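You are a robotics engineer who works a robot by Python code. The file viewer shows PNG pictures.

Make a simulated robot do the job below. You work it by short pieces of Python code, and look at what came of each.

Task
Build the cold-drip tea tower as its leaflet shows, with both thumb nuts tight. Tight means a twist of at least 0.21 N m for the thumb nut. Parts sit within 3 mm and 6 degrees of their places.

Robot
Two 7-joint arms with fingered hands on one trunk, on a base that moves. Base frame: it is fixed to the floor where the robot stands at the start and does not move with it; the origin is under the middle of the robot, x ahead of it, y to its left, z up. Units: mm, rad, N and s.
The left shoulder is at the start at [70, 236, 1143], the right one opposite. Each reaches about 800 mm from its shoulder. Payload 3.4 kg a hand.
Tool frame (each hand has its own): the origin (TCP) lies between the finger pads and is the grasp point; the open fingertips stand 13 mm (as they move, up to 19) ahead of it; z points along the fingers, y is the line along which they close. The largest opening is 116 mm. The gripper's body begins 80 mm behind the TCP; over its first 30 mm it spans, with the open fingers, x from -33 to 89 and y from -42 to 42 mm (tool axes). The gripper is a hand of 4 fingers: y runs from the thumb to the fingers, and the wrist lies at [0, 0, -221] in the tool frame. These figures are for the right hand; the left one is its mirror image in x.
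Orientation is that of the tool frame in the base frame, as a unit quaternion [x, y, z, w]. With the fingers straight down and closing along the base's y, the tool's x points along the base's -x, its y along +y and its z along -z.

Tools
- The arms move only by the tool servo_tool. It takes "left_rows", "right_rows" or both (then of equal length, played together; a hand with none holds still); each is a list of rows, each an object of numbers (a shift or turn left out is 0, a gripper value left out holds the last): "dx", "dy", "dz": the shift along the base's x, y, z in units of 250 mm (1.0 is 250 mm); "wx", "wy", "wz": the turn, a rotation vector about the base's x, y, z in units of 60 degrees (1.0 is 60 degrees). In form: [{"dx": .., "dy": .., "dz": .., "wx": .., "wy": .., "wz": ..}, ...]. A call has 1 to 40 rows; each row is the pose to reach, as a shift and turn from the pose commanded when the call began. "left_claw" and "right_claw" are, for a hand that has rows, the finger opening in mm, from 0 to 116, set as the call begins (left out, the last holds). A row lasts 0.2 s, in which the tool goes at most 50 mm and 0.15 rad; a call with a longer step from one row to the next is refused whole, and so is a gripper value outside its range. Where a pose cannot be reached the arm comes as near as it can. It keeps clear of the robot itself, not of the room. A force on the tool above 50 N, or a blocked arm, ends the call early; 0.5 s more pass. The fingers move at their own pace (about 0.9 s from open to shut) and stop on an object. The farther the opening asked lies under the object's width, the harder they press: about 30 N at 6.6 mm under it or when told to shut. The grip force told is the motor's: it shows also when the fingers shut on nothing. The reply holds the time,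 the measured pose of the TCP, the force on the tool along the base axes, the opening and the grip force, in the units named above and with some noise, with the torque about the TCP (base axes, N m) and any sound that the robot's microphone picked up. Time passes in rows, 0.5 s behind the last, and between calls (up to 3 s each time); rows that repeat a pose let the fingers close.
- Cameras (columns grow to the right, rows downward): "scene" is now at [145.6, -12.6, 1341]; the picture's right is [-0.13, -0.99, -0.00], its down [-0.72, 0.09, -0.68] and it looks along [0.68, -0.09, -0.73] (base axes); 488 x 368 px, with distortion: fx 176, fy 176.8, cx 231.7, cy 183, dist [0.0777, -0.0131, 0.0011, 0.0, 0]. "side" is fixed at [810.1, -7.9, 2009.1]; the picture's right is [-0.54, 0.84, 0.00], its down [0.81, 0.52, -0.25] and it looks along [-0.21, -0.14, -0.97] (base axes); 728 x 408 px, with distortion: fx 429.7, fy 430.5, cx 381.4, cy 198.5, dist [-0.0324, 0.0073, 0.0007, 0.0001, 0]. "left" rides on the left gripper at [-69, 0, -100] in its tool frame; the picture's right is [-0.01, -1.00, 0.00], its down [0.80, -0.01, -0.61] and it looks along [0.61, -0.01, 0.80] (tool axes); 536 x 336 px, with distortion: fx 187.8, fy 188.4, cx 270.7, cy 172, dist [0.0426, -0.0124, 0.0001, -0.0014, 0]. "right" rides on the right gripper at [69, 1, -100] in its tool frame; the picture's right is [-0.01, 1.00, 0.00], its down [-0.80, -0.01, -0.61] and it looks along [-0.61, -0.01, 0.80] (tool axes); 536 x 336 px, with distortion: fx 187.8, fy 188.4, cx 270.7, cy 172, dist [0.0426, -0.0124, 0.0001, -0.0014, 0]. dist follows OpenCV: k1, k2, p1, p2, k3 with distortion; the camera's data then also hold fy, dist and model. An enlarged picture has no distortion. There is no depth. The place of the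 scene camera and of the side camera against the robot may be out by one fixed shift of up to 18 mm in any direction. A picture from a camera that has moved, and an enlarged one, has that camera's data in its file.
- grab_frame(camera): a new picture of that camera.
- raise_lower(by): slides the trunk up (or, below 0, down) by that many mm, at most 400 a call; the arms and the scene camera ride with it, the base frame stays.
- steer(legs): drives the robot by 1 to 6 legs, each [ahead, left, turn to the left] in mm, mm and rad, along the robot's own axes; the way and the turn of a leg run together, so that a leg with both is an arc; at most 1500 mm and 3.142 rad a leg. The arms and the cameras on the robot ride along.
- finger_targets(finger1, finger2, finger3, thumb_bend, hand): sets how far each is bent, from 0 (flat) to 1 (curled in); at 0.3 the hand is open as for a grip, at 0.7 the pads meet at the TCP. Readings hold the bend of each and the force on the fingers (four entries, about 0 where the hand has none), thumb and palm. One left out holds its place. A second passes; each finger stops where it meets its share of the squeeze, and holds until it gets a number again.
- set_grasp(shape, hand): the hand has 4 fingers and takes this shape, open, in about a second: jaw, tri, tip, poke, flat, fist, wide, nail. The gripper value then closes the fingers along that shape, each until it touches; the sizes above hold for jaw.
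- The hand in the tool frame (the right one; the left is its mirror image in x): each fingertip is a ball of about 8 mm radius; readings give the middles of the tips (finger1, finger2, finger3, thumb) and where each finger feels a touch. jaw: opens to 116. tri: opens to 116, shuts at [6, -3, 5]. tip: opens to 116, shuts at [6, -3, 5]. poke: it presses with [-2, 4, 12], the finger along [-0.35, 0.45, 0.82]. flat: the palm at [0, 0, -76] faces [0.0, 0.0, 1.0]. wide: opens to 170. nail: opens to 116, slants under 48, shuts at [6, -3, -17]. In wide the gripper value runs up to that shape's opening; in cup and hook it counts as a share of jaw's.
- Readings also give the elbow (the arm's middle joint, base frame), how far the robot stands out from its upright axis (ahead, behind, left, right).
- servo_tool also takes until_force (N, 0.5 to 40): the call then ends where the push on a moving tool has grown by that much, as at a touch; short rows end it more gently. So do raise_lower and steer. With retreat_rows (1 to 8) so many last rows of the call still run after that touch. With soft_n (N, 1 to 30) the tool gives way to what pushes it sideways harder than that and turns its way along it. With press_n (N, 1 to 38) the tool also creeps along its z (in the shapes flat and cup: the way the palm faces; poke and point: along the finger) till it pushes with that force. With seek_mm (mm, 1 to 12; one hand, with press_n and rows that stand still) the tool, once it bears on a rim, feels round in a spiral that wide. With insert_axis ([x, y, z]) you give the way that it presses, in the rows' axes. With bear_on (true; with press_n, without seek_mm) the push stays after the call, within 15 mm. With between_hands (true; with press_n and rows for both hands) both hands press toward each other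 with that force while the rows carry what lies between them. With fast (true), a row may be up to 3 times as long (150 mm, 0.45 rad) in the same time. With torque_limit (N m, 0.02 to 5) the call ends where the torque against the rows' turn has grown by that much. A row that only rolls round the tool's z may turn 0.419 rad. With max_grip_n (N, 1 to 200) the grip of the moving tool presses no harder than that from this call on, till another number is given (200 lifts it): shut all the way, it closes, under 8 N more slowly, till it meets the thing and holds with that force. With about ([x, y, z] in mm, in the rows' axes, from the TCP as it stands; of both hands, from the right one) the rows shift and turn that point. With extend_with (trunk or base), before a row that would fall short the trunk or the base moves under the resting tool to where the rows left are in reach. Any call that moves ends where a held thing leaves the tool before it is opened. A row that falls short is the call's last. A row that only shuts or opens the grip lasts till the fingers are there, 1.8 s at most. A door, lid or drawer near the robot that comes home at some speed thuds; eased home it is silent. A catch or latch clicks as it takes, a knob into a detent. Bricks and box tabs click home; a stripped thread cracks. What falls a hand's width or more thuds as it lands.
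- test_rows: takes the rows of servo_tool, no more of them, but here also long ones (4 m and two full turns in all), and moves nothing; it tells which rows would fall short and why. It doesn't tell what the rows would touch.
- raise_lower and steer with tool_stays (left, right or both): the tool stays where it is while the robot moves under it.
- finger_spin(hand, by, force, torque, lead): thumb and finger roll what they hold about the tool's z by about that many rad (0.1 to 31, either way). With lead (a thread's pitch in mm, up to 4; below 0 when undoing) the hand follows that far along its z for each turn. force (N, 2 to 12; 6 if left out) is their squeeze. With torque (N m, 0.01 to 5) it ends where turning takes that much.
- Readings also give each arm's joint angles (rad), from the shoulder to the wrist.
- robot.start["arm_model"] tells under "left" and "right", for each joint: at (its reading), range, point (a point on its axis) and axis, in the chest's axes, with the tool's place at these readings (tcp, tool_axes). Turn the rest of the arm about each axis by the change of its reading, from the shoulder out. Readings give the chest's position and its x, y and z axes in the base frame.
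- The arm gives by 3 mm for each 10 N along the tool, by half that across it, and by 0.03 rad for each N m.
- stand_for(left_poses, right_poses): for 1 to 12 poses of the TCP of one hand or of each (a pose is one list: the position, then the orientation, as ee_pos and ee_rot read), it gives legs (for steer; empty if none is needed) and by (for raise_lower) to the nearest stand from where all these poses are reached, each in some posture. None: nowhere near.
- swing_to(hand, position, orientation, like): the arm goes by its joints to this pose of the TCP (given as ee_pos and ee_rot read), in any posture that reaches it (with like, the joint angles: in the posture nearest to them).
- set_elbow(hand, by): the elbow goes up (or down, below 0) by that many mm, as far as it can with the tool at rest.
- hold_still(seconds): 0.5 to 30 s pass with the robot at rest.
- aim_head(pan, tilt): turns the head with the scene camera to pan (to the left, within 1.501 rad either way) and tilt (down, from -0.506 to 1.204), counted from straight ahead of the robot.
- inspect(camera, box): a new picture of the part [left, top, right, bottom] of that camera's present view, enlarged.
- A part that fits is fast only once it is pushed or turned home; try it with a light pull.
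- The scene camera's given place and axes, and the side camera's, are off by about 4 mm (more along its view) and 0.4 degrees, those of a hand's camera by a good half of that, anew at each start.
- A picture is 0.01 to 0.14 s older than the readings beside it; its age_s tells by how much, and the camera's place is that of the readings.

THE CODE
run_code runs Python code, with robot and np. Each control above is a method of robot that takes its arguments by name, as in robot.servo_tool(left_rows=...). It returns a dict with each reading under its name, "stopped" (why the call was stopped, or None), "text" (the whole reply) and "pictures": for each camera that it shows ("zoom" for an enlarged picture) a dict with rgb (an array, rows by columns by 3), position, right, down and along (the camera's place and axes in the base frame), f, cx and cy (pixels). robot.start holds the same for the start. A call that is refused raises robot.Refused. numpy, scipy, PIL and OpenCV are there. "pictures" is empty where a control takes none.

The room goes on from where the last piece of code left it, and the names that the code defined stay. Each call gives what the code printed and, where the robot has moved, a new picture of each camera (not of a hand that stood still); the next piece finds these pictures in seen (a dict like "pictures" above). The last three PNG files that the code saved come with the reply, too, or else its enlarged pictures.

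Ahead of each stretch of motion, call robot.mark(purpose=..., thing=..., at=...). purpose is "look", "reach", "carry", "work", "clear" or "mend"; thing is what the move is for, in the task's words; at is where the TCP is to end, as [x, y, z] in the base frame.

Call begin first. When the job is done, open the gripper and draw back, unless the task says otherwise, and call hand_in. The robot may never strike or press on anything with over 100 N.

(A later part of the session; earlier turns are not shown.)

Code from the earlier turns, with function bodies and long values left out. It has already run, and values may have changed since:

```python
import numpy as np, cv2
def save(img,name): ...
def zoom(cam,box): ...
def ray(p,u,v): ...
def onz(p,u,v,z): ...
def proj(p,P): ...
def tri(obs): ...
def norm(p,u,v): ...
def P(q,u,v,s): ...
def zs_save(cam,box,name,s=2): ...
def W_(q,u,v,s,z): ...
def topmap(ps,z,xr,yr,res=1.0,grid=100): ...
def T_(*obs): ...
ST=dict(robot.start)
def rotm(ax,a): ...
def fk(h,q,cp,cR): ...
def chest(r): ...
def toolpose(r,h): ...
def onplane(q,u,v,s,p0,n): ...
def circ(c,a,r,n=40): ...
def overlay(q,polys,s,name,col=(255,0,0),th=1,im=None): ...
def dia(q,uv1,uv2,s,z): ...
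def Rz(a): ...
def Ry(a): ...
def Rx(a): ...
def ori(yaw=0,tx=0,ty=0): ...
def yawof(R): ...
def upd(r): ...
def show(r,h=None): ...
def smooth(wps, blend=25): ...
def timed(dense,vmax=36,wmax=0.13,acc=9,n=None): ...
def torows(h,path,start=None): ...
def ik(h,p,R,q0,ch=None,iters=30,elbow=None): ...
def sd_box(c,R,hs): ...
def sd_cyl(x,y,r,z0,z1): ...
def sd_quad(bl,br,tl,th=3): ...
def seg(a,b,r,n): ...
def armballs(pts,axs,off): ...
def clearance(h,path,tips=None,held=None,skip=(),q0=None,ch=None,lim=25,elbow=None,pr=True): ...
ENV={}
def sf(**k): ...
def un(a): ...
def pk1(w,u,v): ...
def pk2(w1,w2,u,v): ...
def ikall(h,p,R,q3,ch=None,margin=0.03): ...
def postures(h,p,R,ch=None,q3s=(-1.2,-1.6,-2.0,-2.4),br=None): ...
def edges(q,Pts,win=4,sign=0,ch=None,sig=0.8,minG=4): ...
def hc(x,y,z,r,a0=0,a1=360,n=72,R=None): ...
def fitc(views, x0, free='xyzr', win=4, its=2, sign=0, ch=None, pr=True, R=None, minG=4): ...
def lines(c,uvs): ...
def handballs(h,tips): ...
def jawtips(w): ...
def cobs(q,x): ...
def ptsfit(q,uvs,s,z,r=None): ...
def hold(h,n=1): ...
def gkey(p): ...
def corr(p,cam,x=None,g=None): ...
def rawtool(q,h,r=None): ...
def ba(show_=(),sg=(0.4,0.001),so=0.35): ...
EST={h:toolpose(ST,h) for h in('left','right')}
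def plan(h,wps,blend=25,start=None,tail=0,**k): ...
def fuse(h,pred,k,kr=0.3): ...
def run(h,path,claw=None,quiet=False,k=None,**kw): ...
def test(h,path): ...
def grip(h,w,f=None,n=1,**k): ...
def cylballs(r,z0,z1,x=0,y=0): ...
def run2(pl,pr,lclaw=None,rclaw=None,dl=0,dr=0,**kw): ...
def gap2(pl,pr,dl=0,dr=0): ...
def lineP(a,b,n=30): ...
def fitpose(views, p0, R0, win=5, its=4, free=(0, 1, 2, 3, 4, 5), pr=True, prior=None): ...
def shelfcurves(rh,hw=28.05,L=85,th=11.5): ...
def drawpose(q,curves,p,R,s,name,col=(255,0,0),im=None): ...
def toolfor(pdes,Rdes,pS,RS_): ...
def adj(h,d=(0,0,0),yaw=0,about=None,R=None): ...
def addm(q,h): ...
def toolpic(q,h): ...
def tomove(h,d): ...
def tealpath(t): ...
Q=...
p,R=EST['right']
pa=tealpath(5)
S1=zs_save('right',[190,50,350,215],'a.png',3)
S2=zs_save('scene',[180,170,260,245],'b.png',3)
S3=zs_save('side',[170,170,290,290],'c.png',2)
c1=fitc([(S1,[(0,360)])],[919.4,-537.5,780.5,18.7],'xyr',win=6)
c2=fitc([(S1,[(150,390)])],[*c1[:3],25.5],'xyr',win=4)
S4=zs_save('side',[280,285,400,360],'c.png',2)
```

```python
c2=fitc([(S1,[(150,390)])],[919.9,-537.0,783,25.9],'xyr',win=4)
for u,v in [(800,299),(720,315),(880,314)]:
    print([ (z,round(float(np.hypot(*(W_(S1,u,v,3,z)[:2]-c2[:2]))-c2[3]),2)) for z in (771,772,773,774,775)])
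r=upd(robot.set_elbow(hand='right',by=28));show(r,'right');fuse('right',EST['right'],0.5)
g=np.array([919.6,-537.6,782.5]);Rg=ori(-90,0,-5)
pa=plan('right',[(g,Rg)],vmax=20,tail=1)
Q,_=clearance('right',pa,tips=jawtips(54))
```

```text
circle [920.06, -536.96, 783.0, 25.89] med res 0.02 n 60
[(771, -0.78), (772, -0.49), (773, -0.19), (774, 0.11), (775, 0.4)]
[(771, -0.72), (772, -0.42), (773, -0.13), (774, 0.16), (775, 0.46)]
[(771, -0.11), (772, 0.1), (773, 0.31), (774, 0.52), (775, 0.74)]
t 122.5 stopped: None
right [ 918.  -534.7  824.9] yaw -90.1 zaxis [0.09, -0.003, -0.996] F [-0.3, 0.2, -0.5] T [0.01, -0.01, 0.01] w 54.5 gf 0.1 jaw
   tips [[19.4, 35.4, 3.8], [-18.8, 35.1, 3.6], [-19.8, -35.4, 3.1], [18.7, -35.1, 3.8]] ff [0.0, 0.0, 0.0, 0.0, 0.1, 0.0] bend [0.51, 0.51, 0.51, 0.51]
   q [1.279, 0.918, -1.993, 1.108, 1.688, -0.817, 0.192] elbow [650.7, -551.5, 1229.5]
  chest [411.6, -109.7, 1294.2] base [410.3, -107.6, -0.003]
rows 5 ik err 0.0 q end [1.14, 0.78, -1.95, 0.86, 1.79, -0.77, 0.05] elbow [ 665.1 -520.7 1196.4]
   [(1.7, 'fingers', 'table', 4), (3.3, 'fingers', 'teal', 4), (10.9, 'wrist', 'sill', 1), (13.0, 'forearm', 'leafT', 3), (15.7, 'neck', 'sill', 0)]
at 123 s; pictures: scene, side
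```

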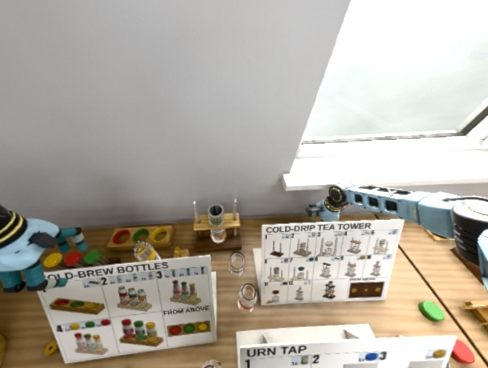

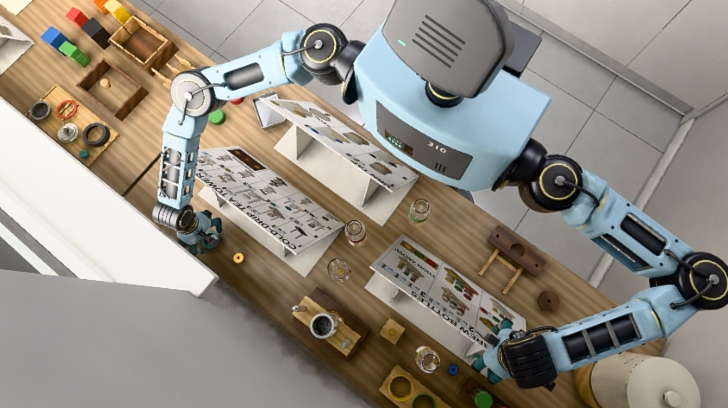

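```python
p,R=toolpose(ST,'right');EST['right']=((p+EST['right'][0])/2,EST['right'][1])
g=np.array([919.5,-537.2,783.0])
pa=plan('right',[(g,Rg)],vmax=20,tail=1)
r=run('right',pa,until_force=4)
S1=zs_save('right',[190,50,350,215],'a.png',3)
c1=fitc([(S1,[(0,360)])],[919.9,-537.2,783,18.78],'xyz',win=6)
p,R=toolpose(ST,'right');print(R.T@(c1[:3]-p))
```

```text
t 124.7 stopped: None
right [ 920.6 -537.6  781.2] yaw -90.1 zaxis [0.088, -0.003, -0.996] F [0.1, -0.6, -0.6] T [-0.02, -0.04, -0.01] w 54.5 gf 0.1 jaw
   tips [[19.4, 35.4, 3.8], [-18.8, 35.1, 3.6], [-19.8, -35.4, 3.1], [18.7, -35.1, 3.8]] ff [0.0, 0.0, 0.1, 0.0, 0.0, 0.0] bend [0.51, 0.51, 0.51, 0.51]
   q [1.141, 0.801, -1.937, 0.895, 1.761, -0.768, 0.079] elbow [662.5, -523.2, 1200.8]
  > right joints allow a turn about the tool's z of: [2.967, -2.967]
  chest [411.6, -109.8, 1294.3] base [410.3, -107.7, -0.003]
  est [ 920.  -537.4  782.1]
circle [919.32, -537.19, 784.89, 18.78] med res 0.05 n 83
[ 0.4 -1.  -3.8]
at 125 s; pictures: scene, right, side, a.png
```

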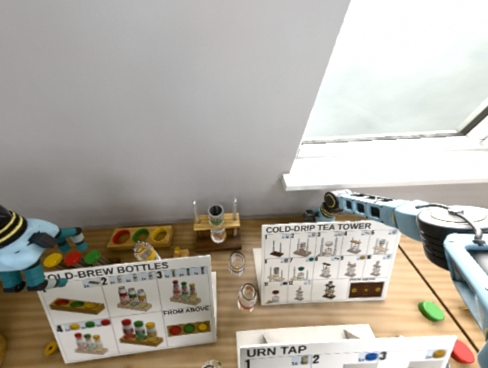

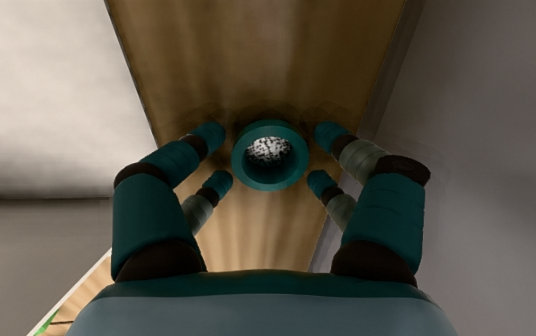

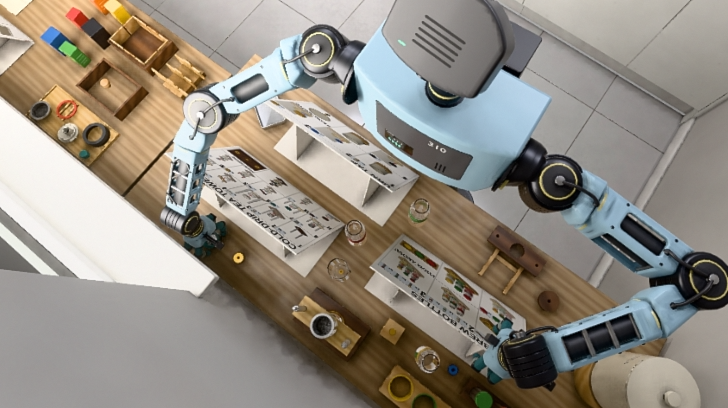

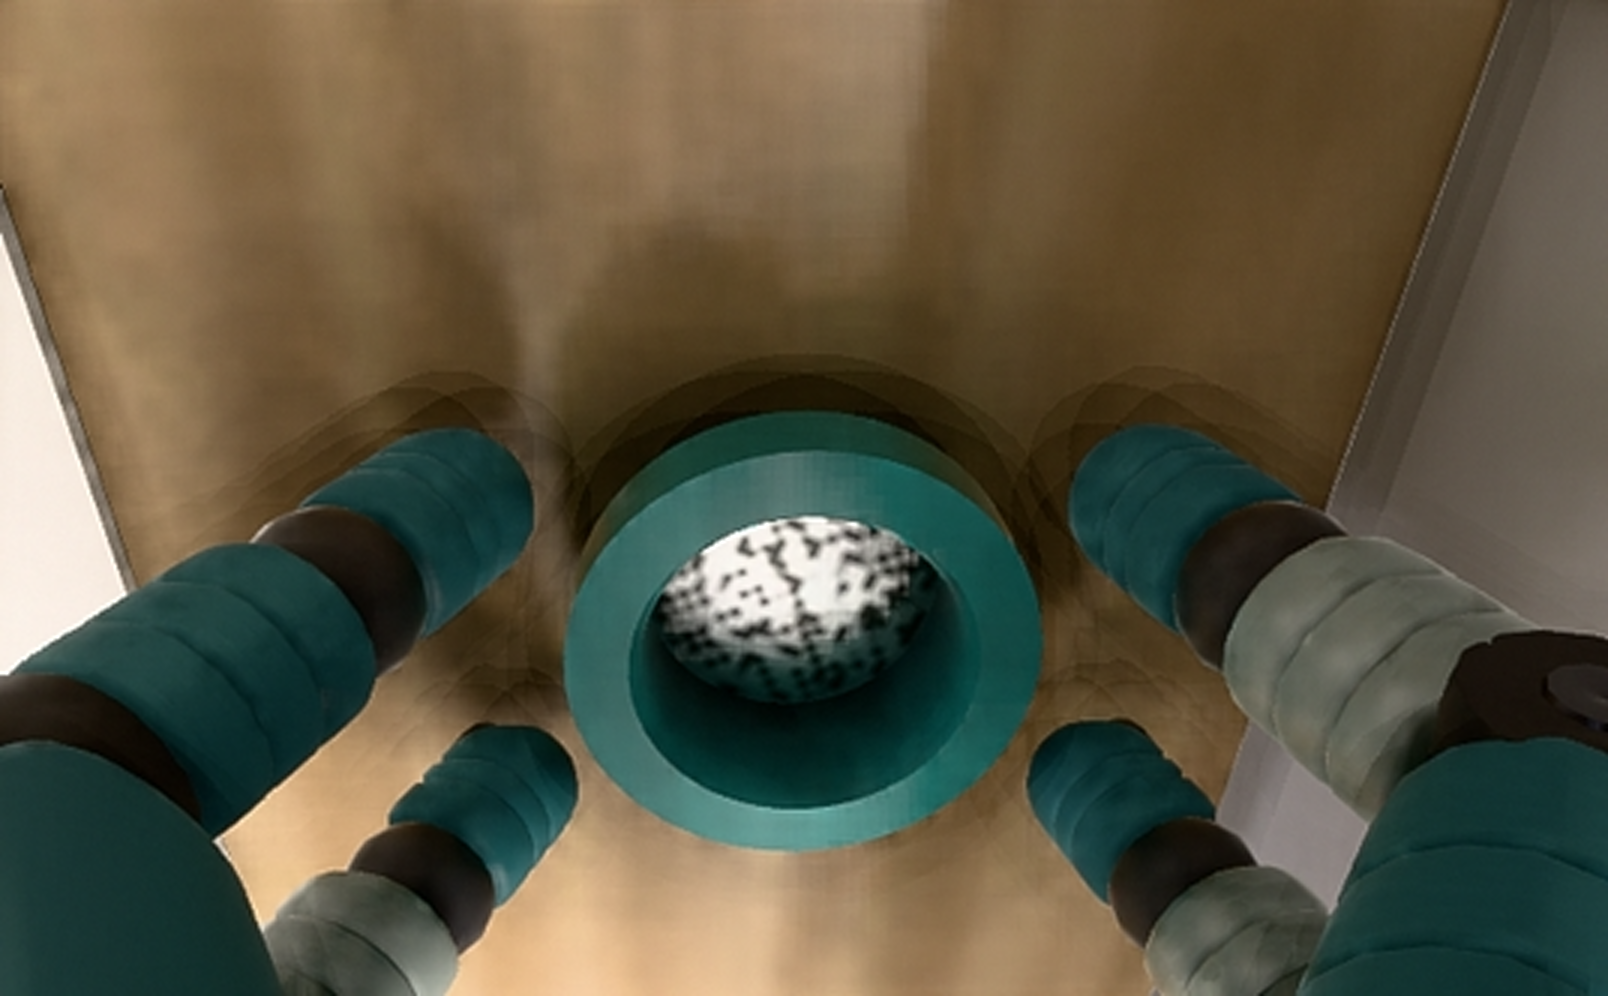

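```python
p,R=EST['right']
pt=p+np.array([-0.6,0,1.5])
r=run('right',[(pt,R)]*6,claw=0,max_grip_n=12)
S1=zs_save('right',[190,50,350,215],'a.png',3)
```

```text
t 126.2 stopped: None
right [ 919.  -538.8  783.8] yaw -90.1 zaxis [0.088, -0.003, -0.996] F [0.3, 0.1, 0.3] T [-0.02, 0.02, 0.0] w 34.3 gf 8.5 jaw
   tips [[19.1, 26.3, 4.8], [-19.3, 24.9, 3.8], [-18.6, -23.9, 4.0], [18.5, -24.2, 3.7]] ff [7.6, 7.2, 6.8, 0.0, 7.3, 0.0] bend [0.57, 0.58, 0.59, 0.58]
   q [1.145, 0.81, -1.939, 0.909, 1.754, -0.768, 0.086] elbow [661.0, -527.8, 1198.4]
  > right joints allow a turn about the tool's z of: [2.967, -2.967]
  chest [411.5, -109.8, 1294.3] base [410.3, -107.7, -0.003]
  est [ 919.2 -538.1  783.7]
at 126 s; pictures: scene, right, side, a.png
```

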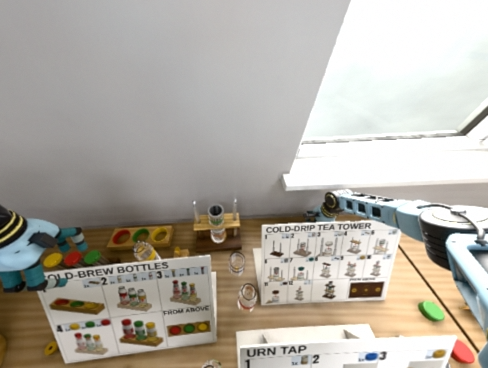

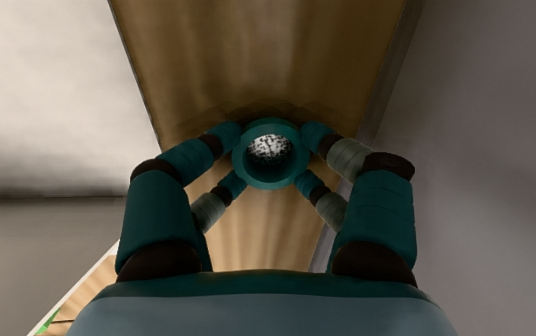

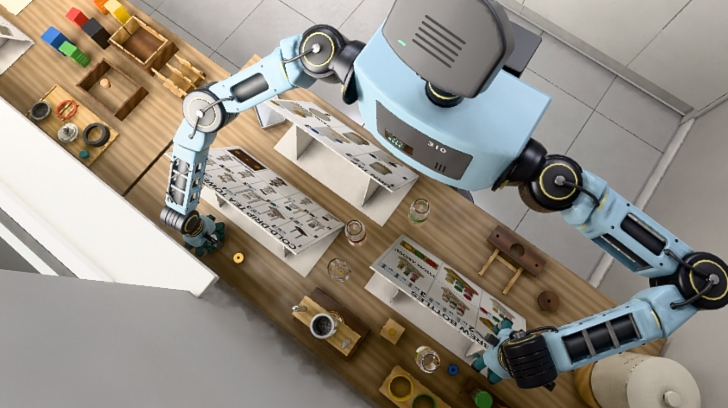

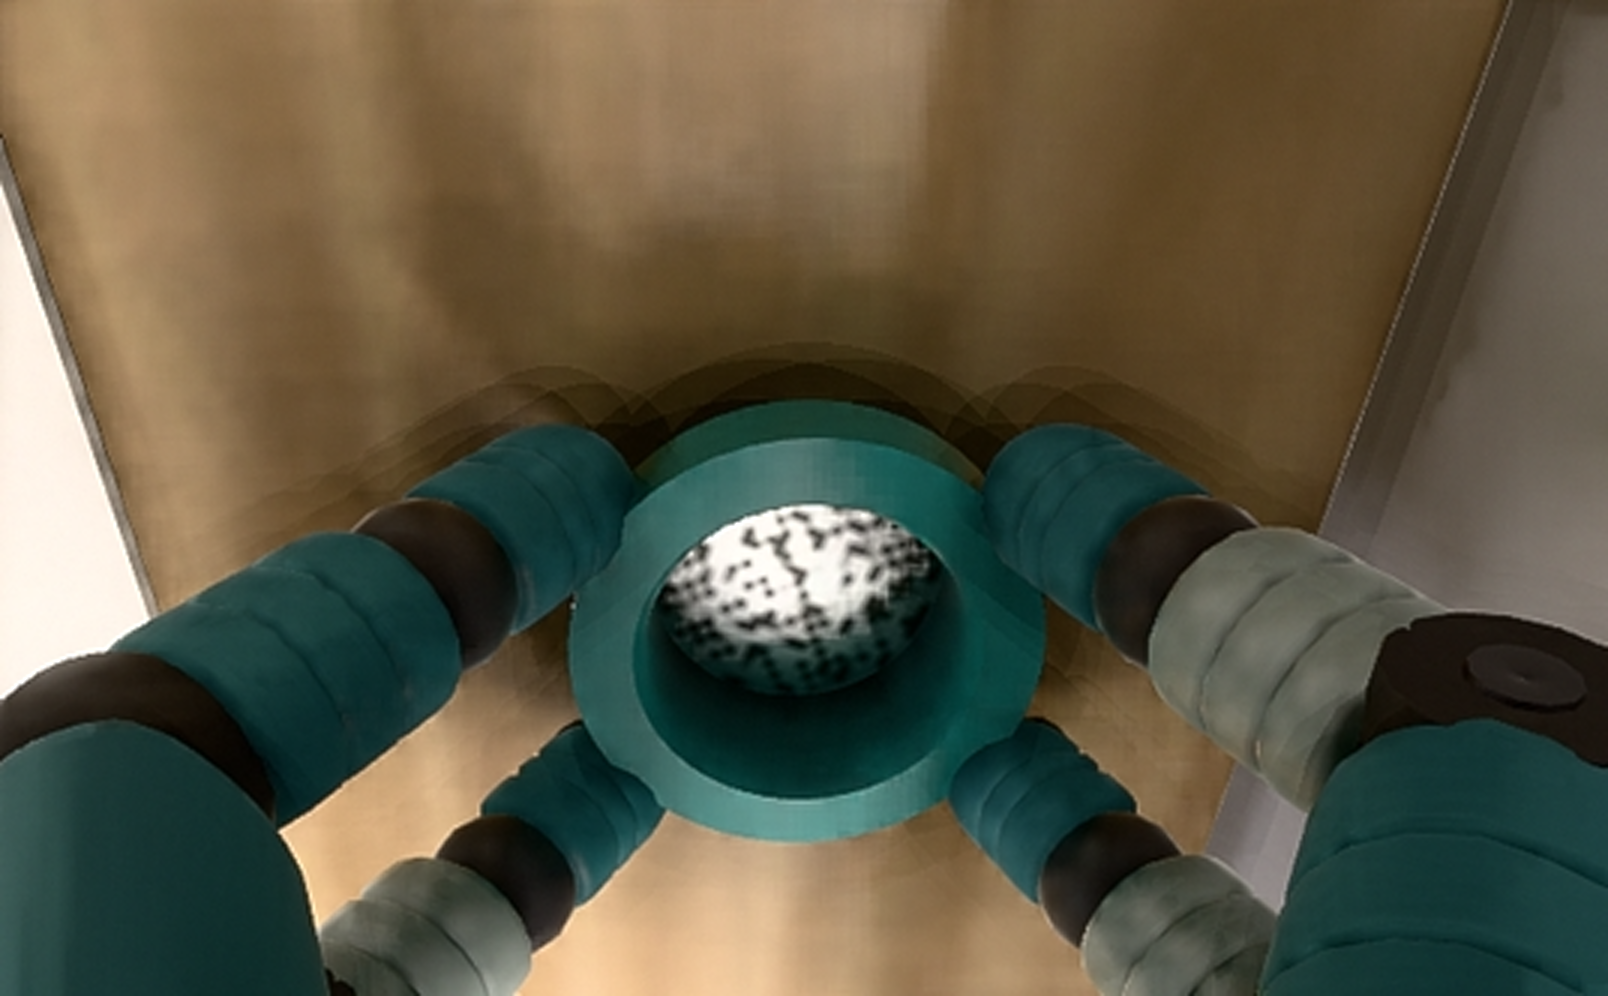

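```python
capC=[hc(0,0,0,18.8),hc(0,0,0,25.9,-25,25,12),hc(0,0,0,25.9,65,115,12),hc(0,0,0,25.9,155,205,12),hc(0,0,0,25.9,245,295,12)]
pc,Rc=fitpose([(S1,capC)],[919.5,-537.5,784],np.eye(3),win=5,free=(0,1,2,3,4))
p,R=toolpose(ST,'right');pS=R.T@(pc-p);RS_=R.T@Rc;print(pS,RS_[:,2])
del ENV['teal']
p,R=EST['right']
Rt=ori(-90,0,-4)
pa=plan('right',[(p-R[:,2]*35,R,20),(np.array([905,-490,845.]),R,40),(np.array([903,-335,890.]),R,70),(np.array([912,-275,1088.]),Rt,60),(np.array([923.5,-107.7,1088.]),Rt,35),(np.array([923.5,-107.7,1012.]),Rt)],vmax=38,tail=1)
Q,_=clearance('right',pa,held=cylballs(26,-2,18));print(test('right',pa))
```

```text
pose [919.64, -537.06, 784.29] rot deg [-0.07, -0.91, -0.0] med px 0.27 n 104
[ 1.7  0.7 -0.4] [-0.   0.1 -1. ]
rows 23 ik err 0.0 q end [1.63, 0.15, -1.85, 1.29, 1.64, -1.3, 1.13] elbow [ 751.5 -359.9 1302.5]
   [(5.7, 'held', 'table', 0), (10.5, 'held', 'green', 22), (11.2, 'fingers', 'table', 0), (11.4, 'wrist', 'sill', 0), (16.2, 'fingers', 'green', 22), (16.8, 'neck', 'sill', 1), (17.6, 'forearm', 'leafT', 0), (21.9, 'palm', 'sill', 8), (23.4, 'fingers', 'sill', 8)]
every row is in reach
at 126 s; pictures: scene, side
```

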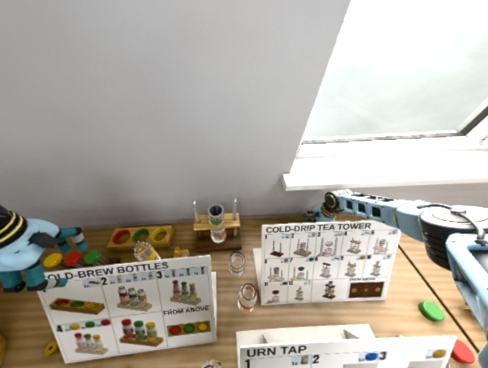

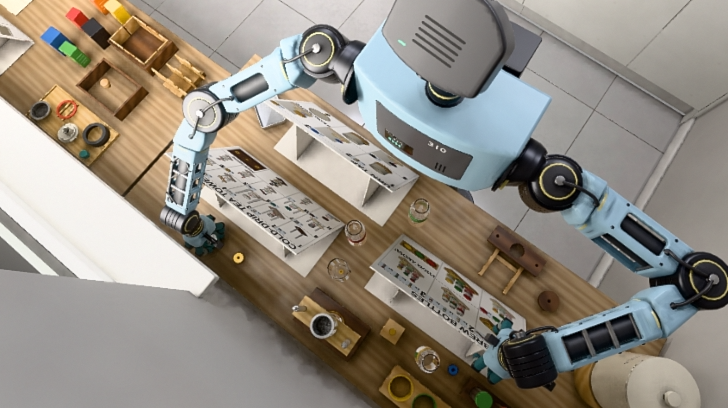

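```python
robot.mark(purpose='carry',thing='teal cap onto the steel basket',at=[923.5,-107.7,992.])
r=run('right',pa)
S1=zs_save('right',[190,50,350,215],'a.png',3)
S2=zs_save('scene',[195,185,240,225],'b.png',3)
p,R=toolpose(ST,'right')
pc,Rc=fitpose([(S1,capC)],p+R@pS,R@RS_,win=5,free=(0,1,2,3,4));print(R.T@(pc-p),Rc[:,2])
```

```text
t 131.8 stopped: None
right [ 922.2 -107.8 1014.2] yaw -90.2 zaxis [0.071, -0.0, -0.998] F [-0.2, -0.4, -1.4] T [0.02, -0.03, -0.02] w 34.3 gf 11.4 jaw
   tips [[18.5, 26.2, 4.1], [-19.3, 24.9, 3.8], [-19.3, -23.1, 3.4], [18.5, -24.2, 3.7]] ff [11.6, 12.1, 11.4, 0.0, 12.0, 0.0] bend [0.58, 0.58, 0.6, 0.58]
   q [1.648, 0.161, -1.861, 1.326, 1.648, -1.29, 1.148] elbow [749.4, -366.0, 1306.6]
  > right joints allow a turn about the tool's z of: [1.92, -4.014]
  chest [413.0, -108.8, 1294.0] base [410.3, -107.7, -0.003]
  est [ 922.9 -107.8 1013.1]
pose [922.98, -108.8, 1013.6] rot deg [0.53, -0.33, 0.0] med px 0.31 n 113
[-1.   0.7  0.7] [-0. -0.  1.]
at 132 s; pictures: scene, right, side, a.png, b.png
```

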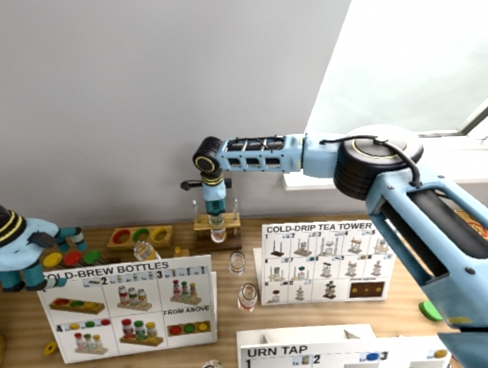

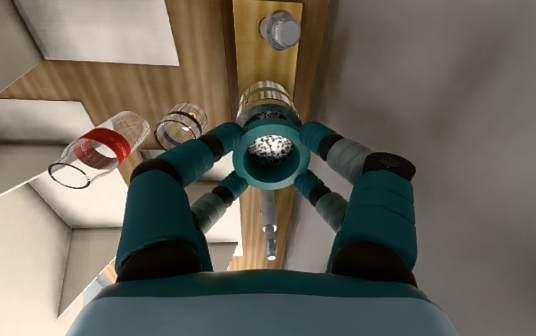

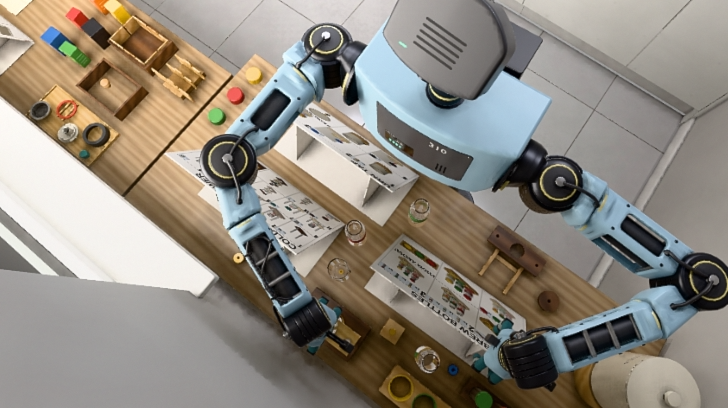

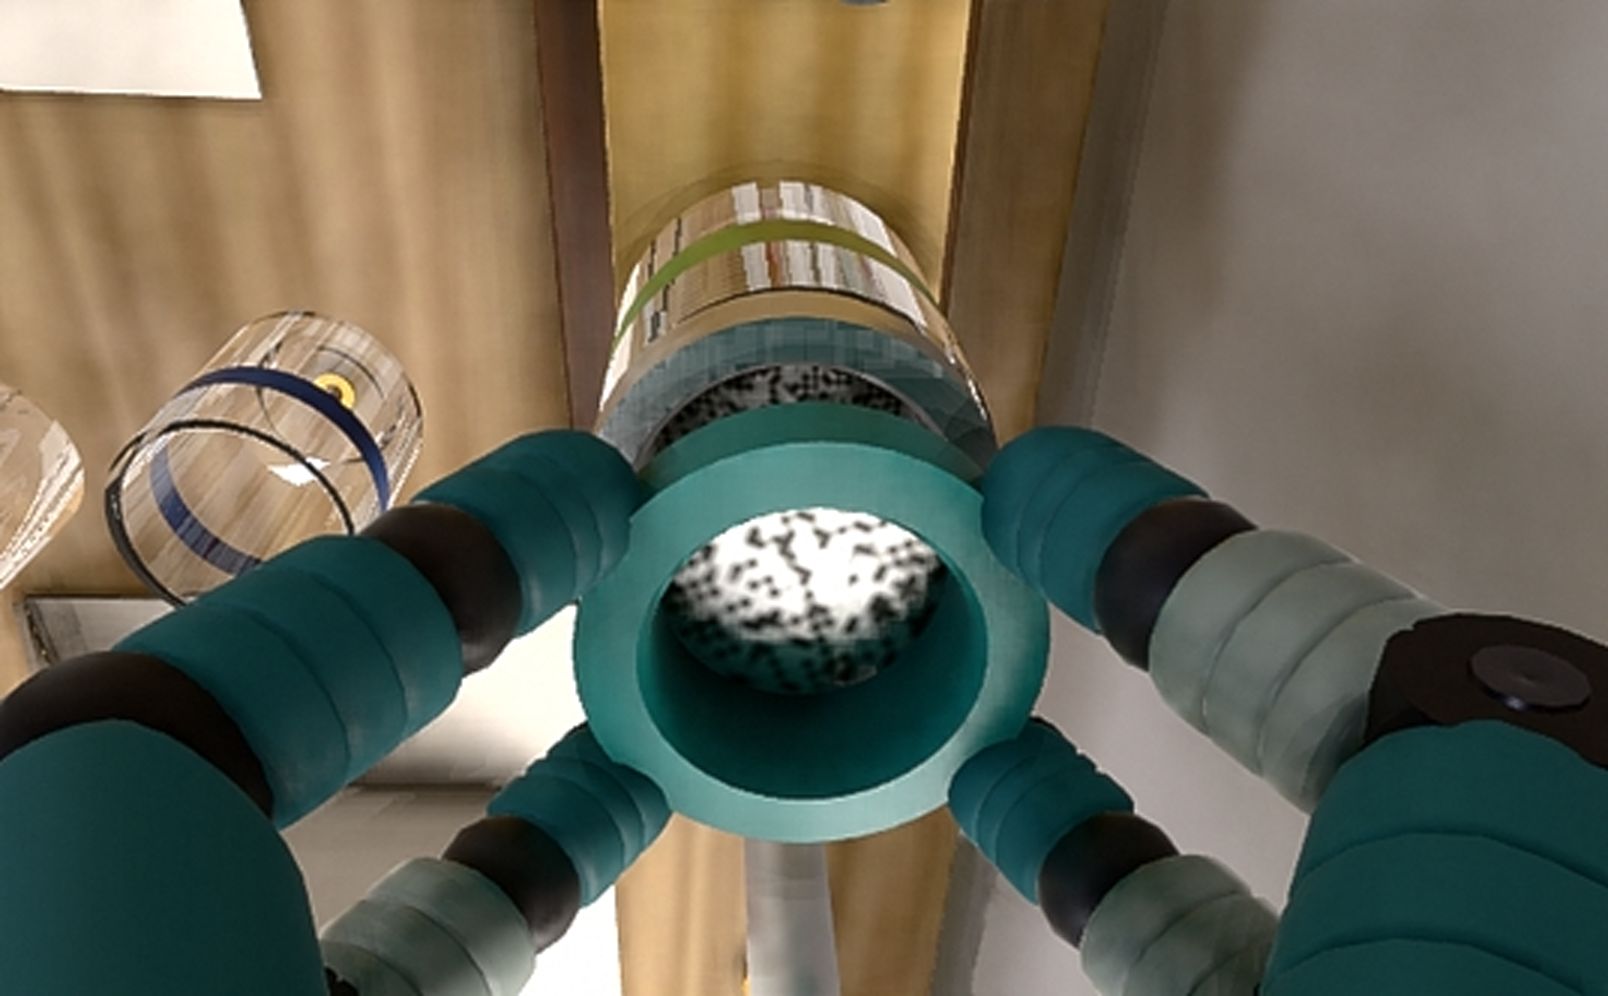

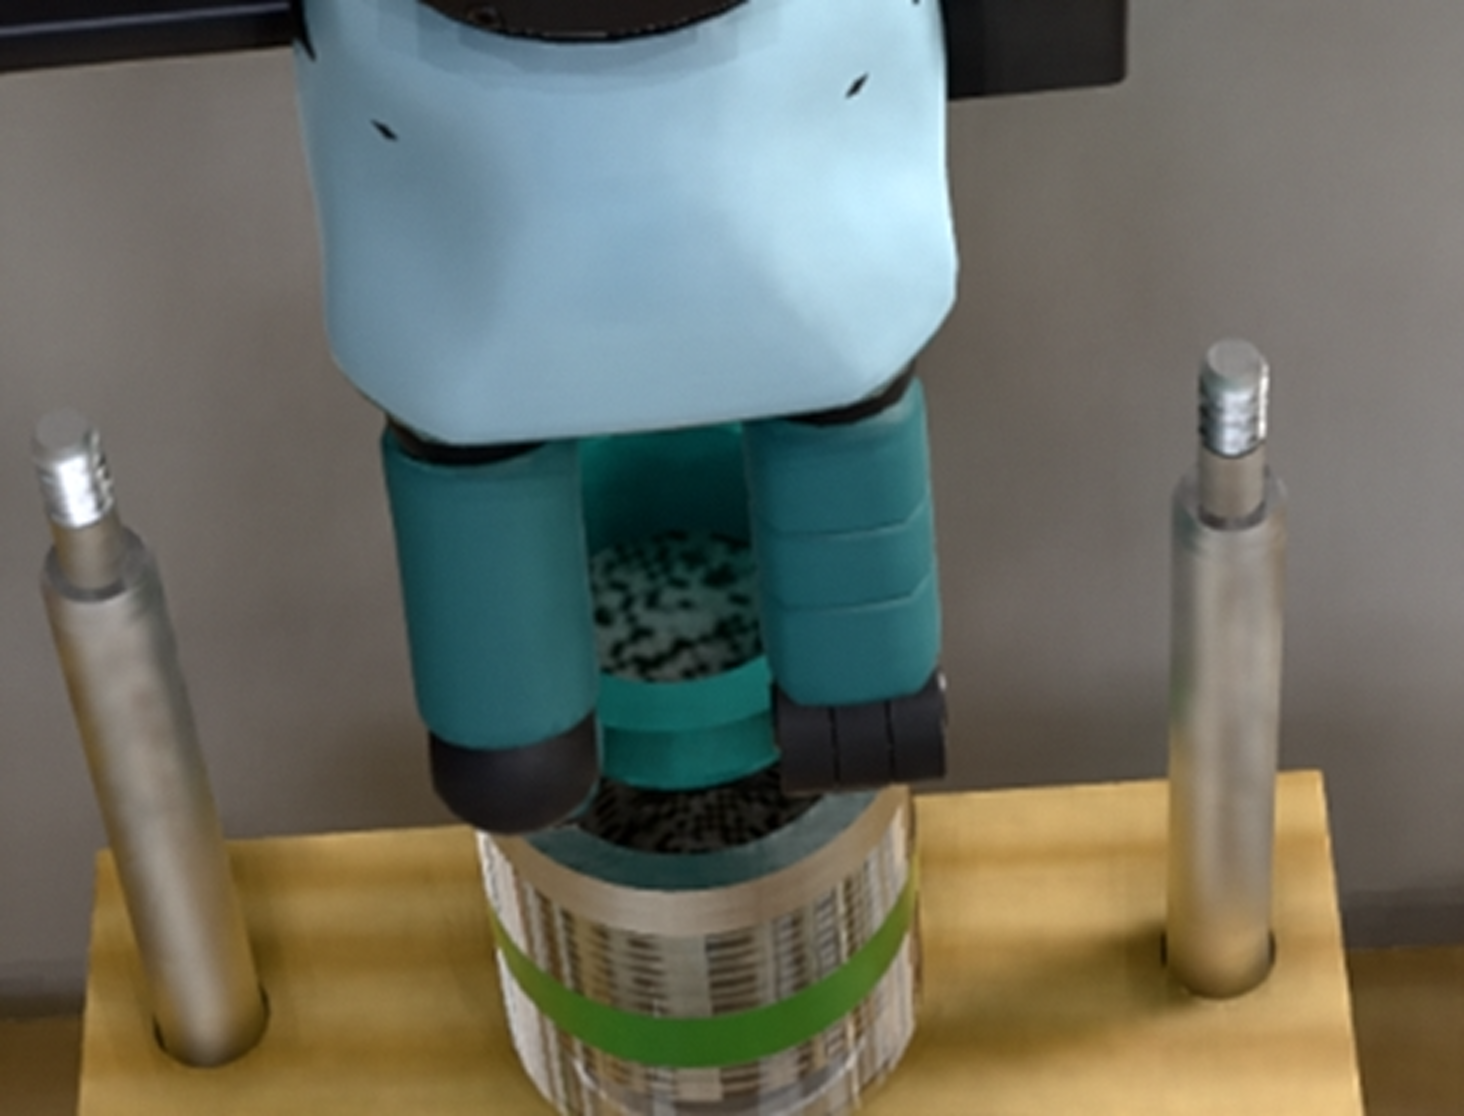

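```python
b0=ptsfit(S1,[(603,440),(640,385),(700,342),(800,317),(900,338),(960,385),(993,440)],3,982.5)
b1=fitc([(S1,[(25,155)])],[*b0[:3],28.0],'xyz',win=3)
b2=fitc([(S1,[(40,140)])],[*b1[:3],22.6],'xy',win=3)
b3=fitc([(S1,[(25,155)]),(S2,[(130,230)])],[*b0[:3],28.0],'xyzr',win=3)
c1=fitc([(S1,[(0,360)]),(S2,[(155,205)])],[*pc,18.8],'xyzr',win=3)
im=overlay(S1,[hc(*b3),hc(*c1)],3,'a.png')
im=overlay(S2,[hc(*b3),hc(*c1)],3,'b.png')
```

```text
ptsfit [923.27, -107.92, 26.85] 0.13
circle [922.83, -108.32, 984.68, 28.0] med res 0.08 n 24
circle [923.04, -108.62, 984.68, 22.6] med res 0.16 n 23
circle [923.12, -107.6, 982.29, 27.69] med res 0.05 n 34
circle [922.91, -108.45, 1014.01, 18.78] med res 0.08 n 93
at 132 s; pictures: a.png, b.png
```

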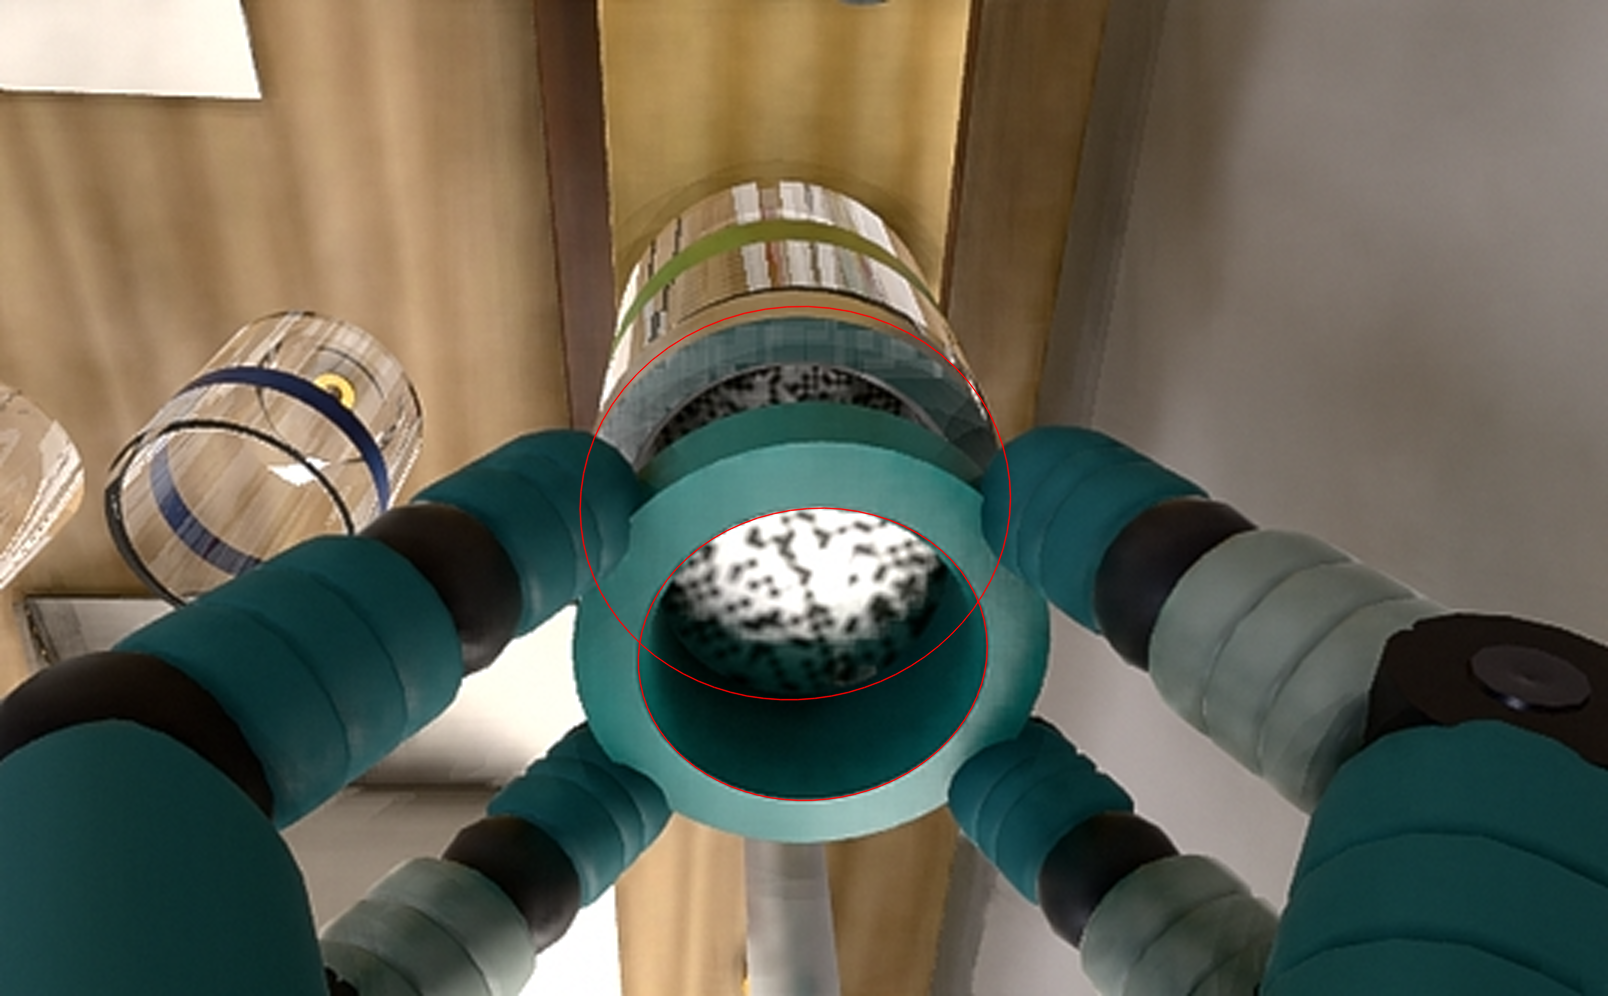

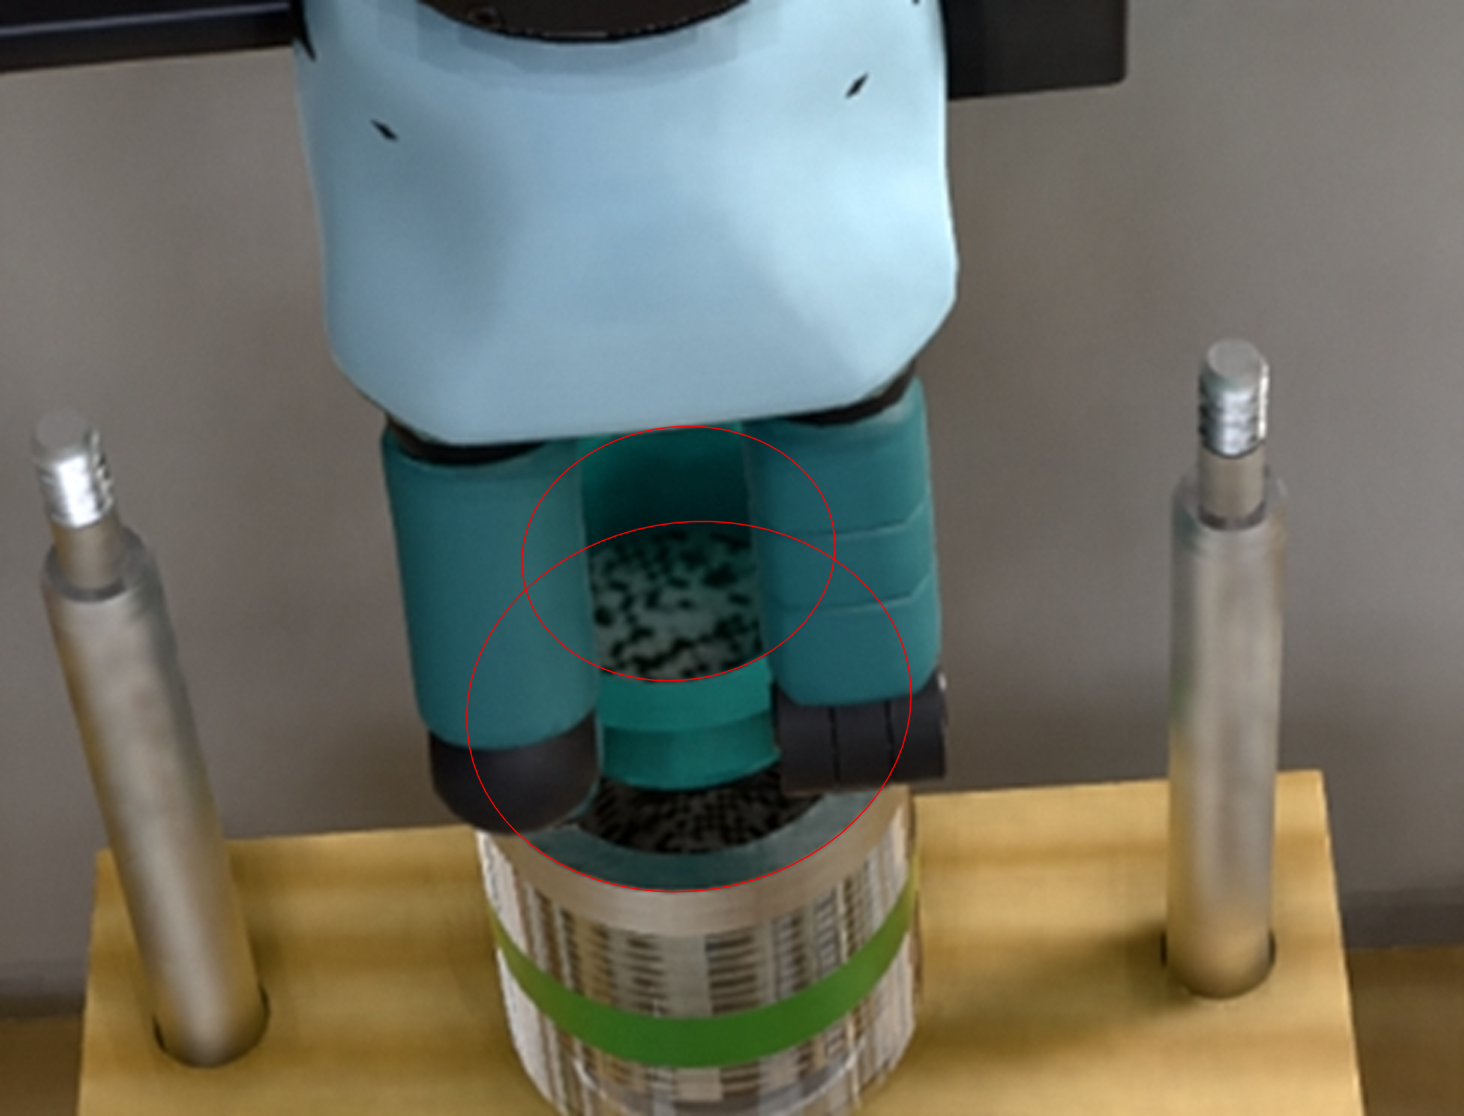

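```python
p,R=EST['right']
p2=p+np.array([0.2,0.3,0]);p2[2]=987.5
pa=plan('right',[(p2,R)],vmax=8,acc=5);print(len(pa))
r=run('right',pa,until_force=3)
S1=zs_save('right',[190,50,350,215],'a.png',3)
S2=zs_save('scene',[195,190,240,230],'b.png',3)
```

```text
5
t 133.7 stopped: stopped in row 5 (right hand): the force on the tool changed by as much as was asked; the commanded pose now lies on the row's line, as far along as the tool got
right [ 921.4 -106.1  992.1] yaw -90.0 zaxis [0.069, -0.001, -0.998] F [-0.1, 0.2, 0.0] T [-0.01, -0.02, 0.0] w 31.9 gf 11.7 jaw
   tips [[19.3, 23.9, 4.2], [-19.1, 23.5, 4.1], [-18.3, -21.0, 4.7], [18.9, -21.9, 3.8]] ff [10.9, 10.1, 9.9, 0.1, 10.3, 0.1] bend [0.59, 0.6, 0.61, 0.6]
   q [1.606, 0.141, -1.89, 1.295, 1.628, -1.248, 1.147] elbow [753.1, -360.2, 1294.8]
  > right joints allow a turn about the tool's z of: [1.92, -4.014]
  > stopped in row 5 (right hand): the force on the tool changed by as much as was asked; the commanded pose now lies on the row's line, as far along as the tool got
  chest [412.1, -107.5, 1296.1] base [410.3, -107.7, -0.003]
  est [ 921.4 -106.1  992.1]
at 134 s; pictures: scene, right, side, a.png, b.png
```

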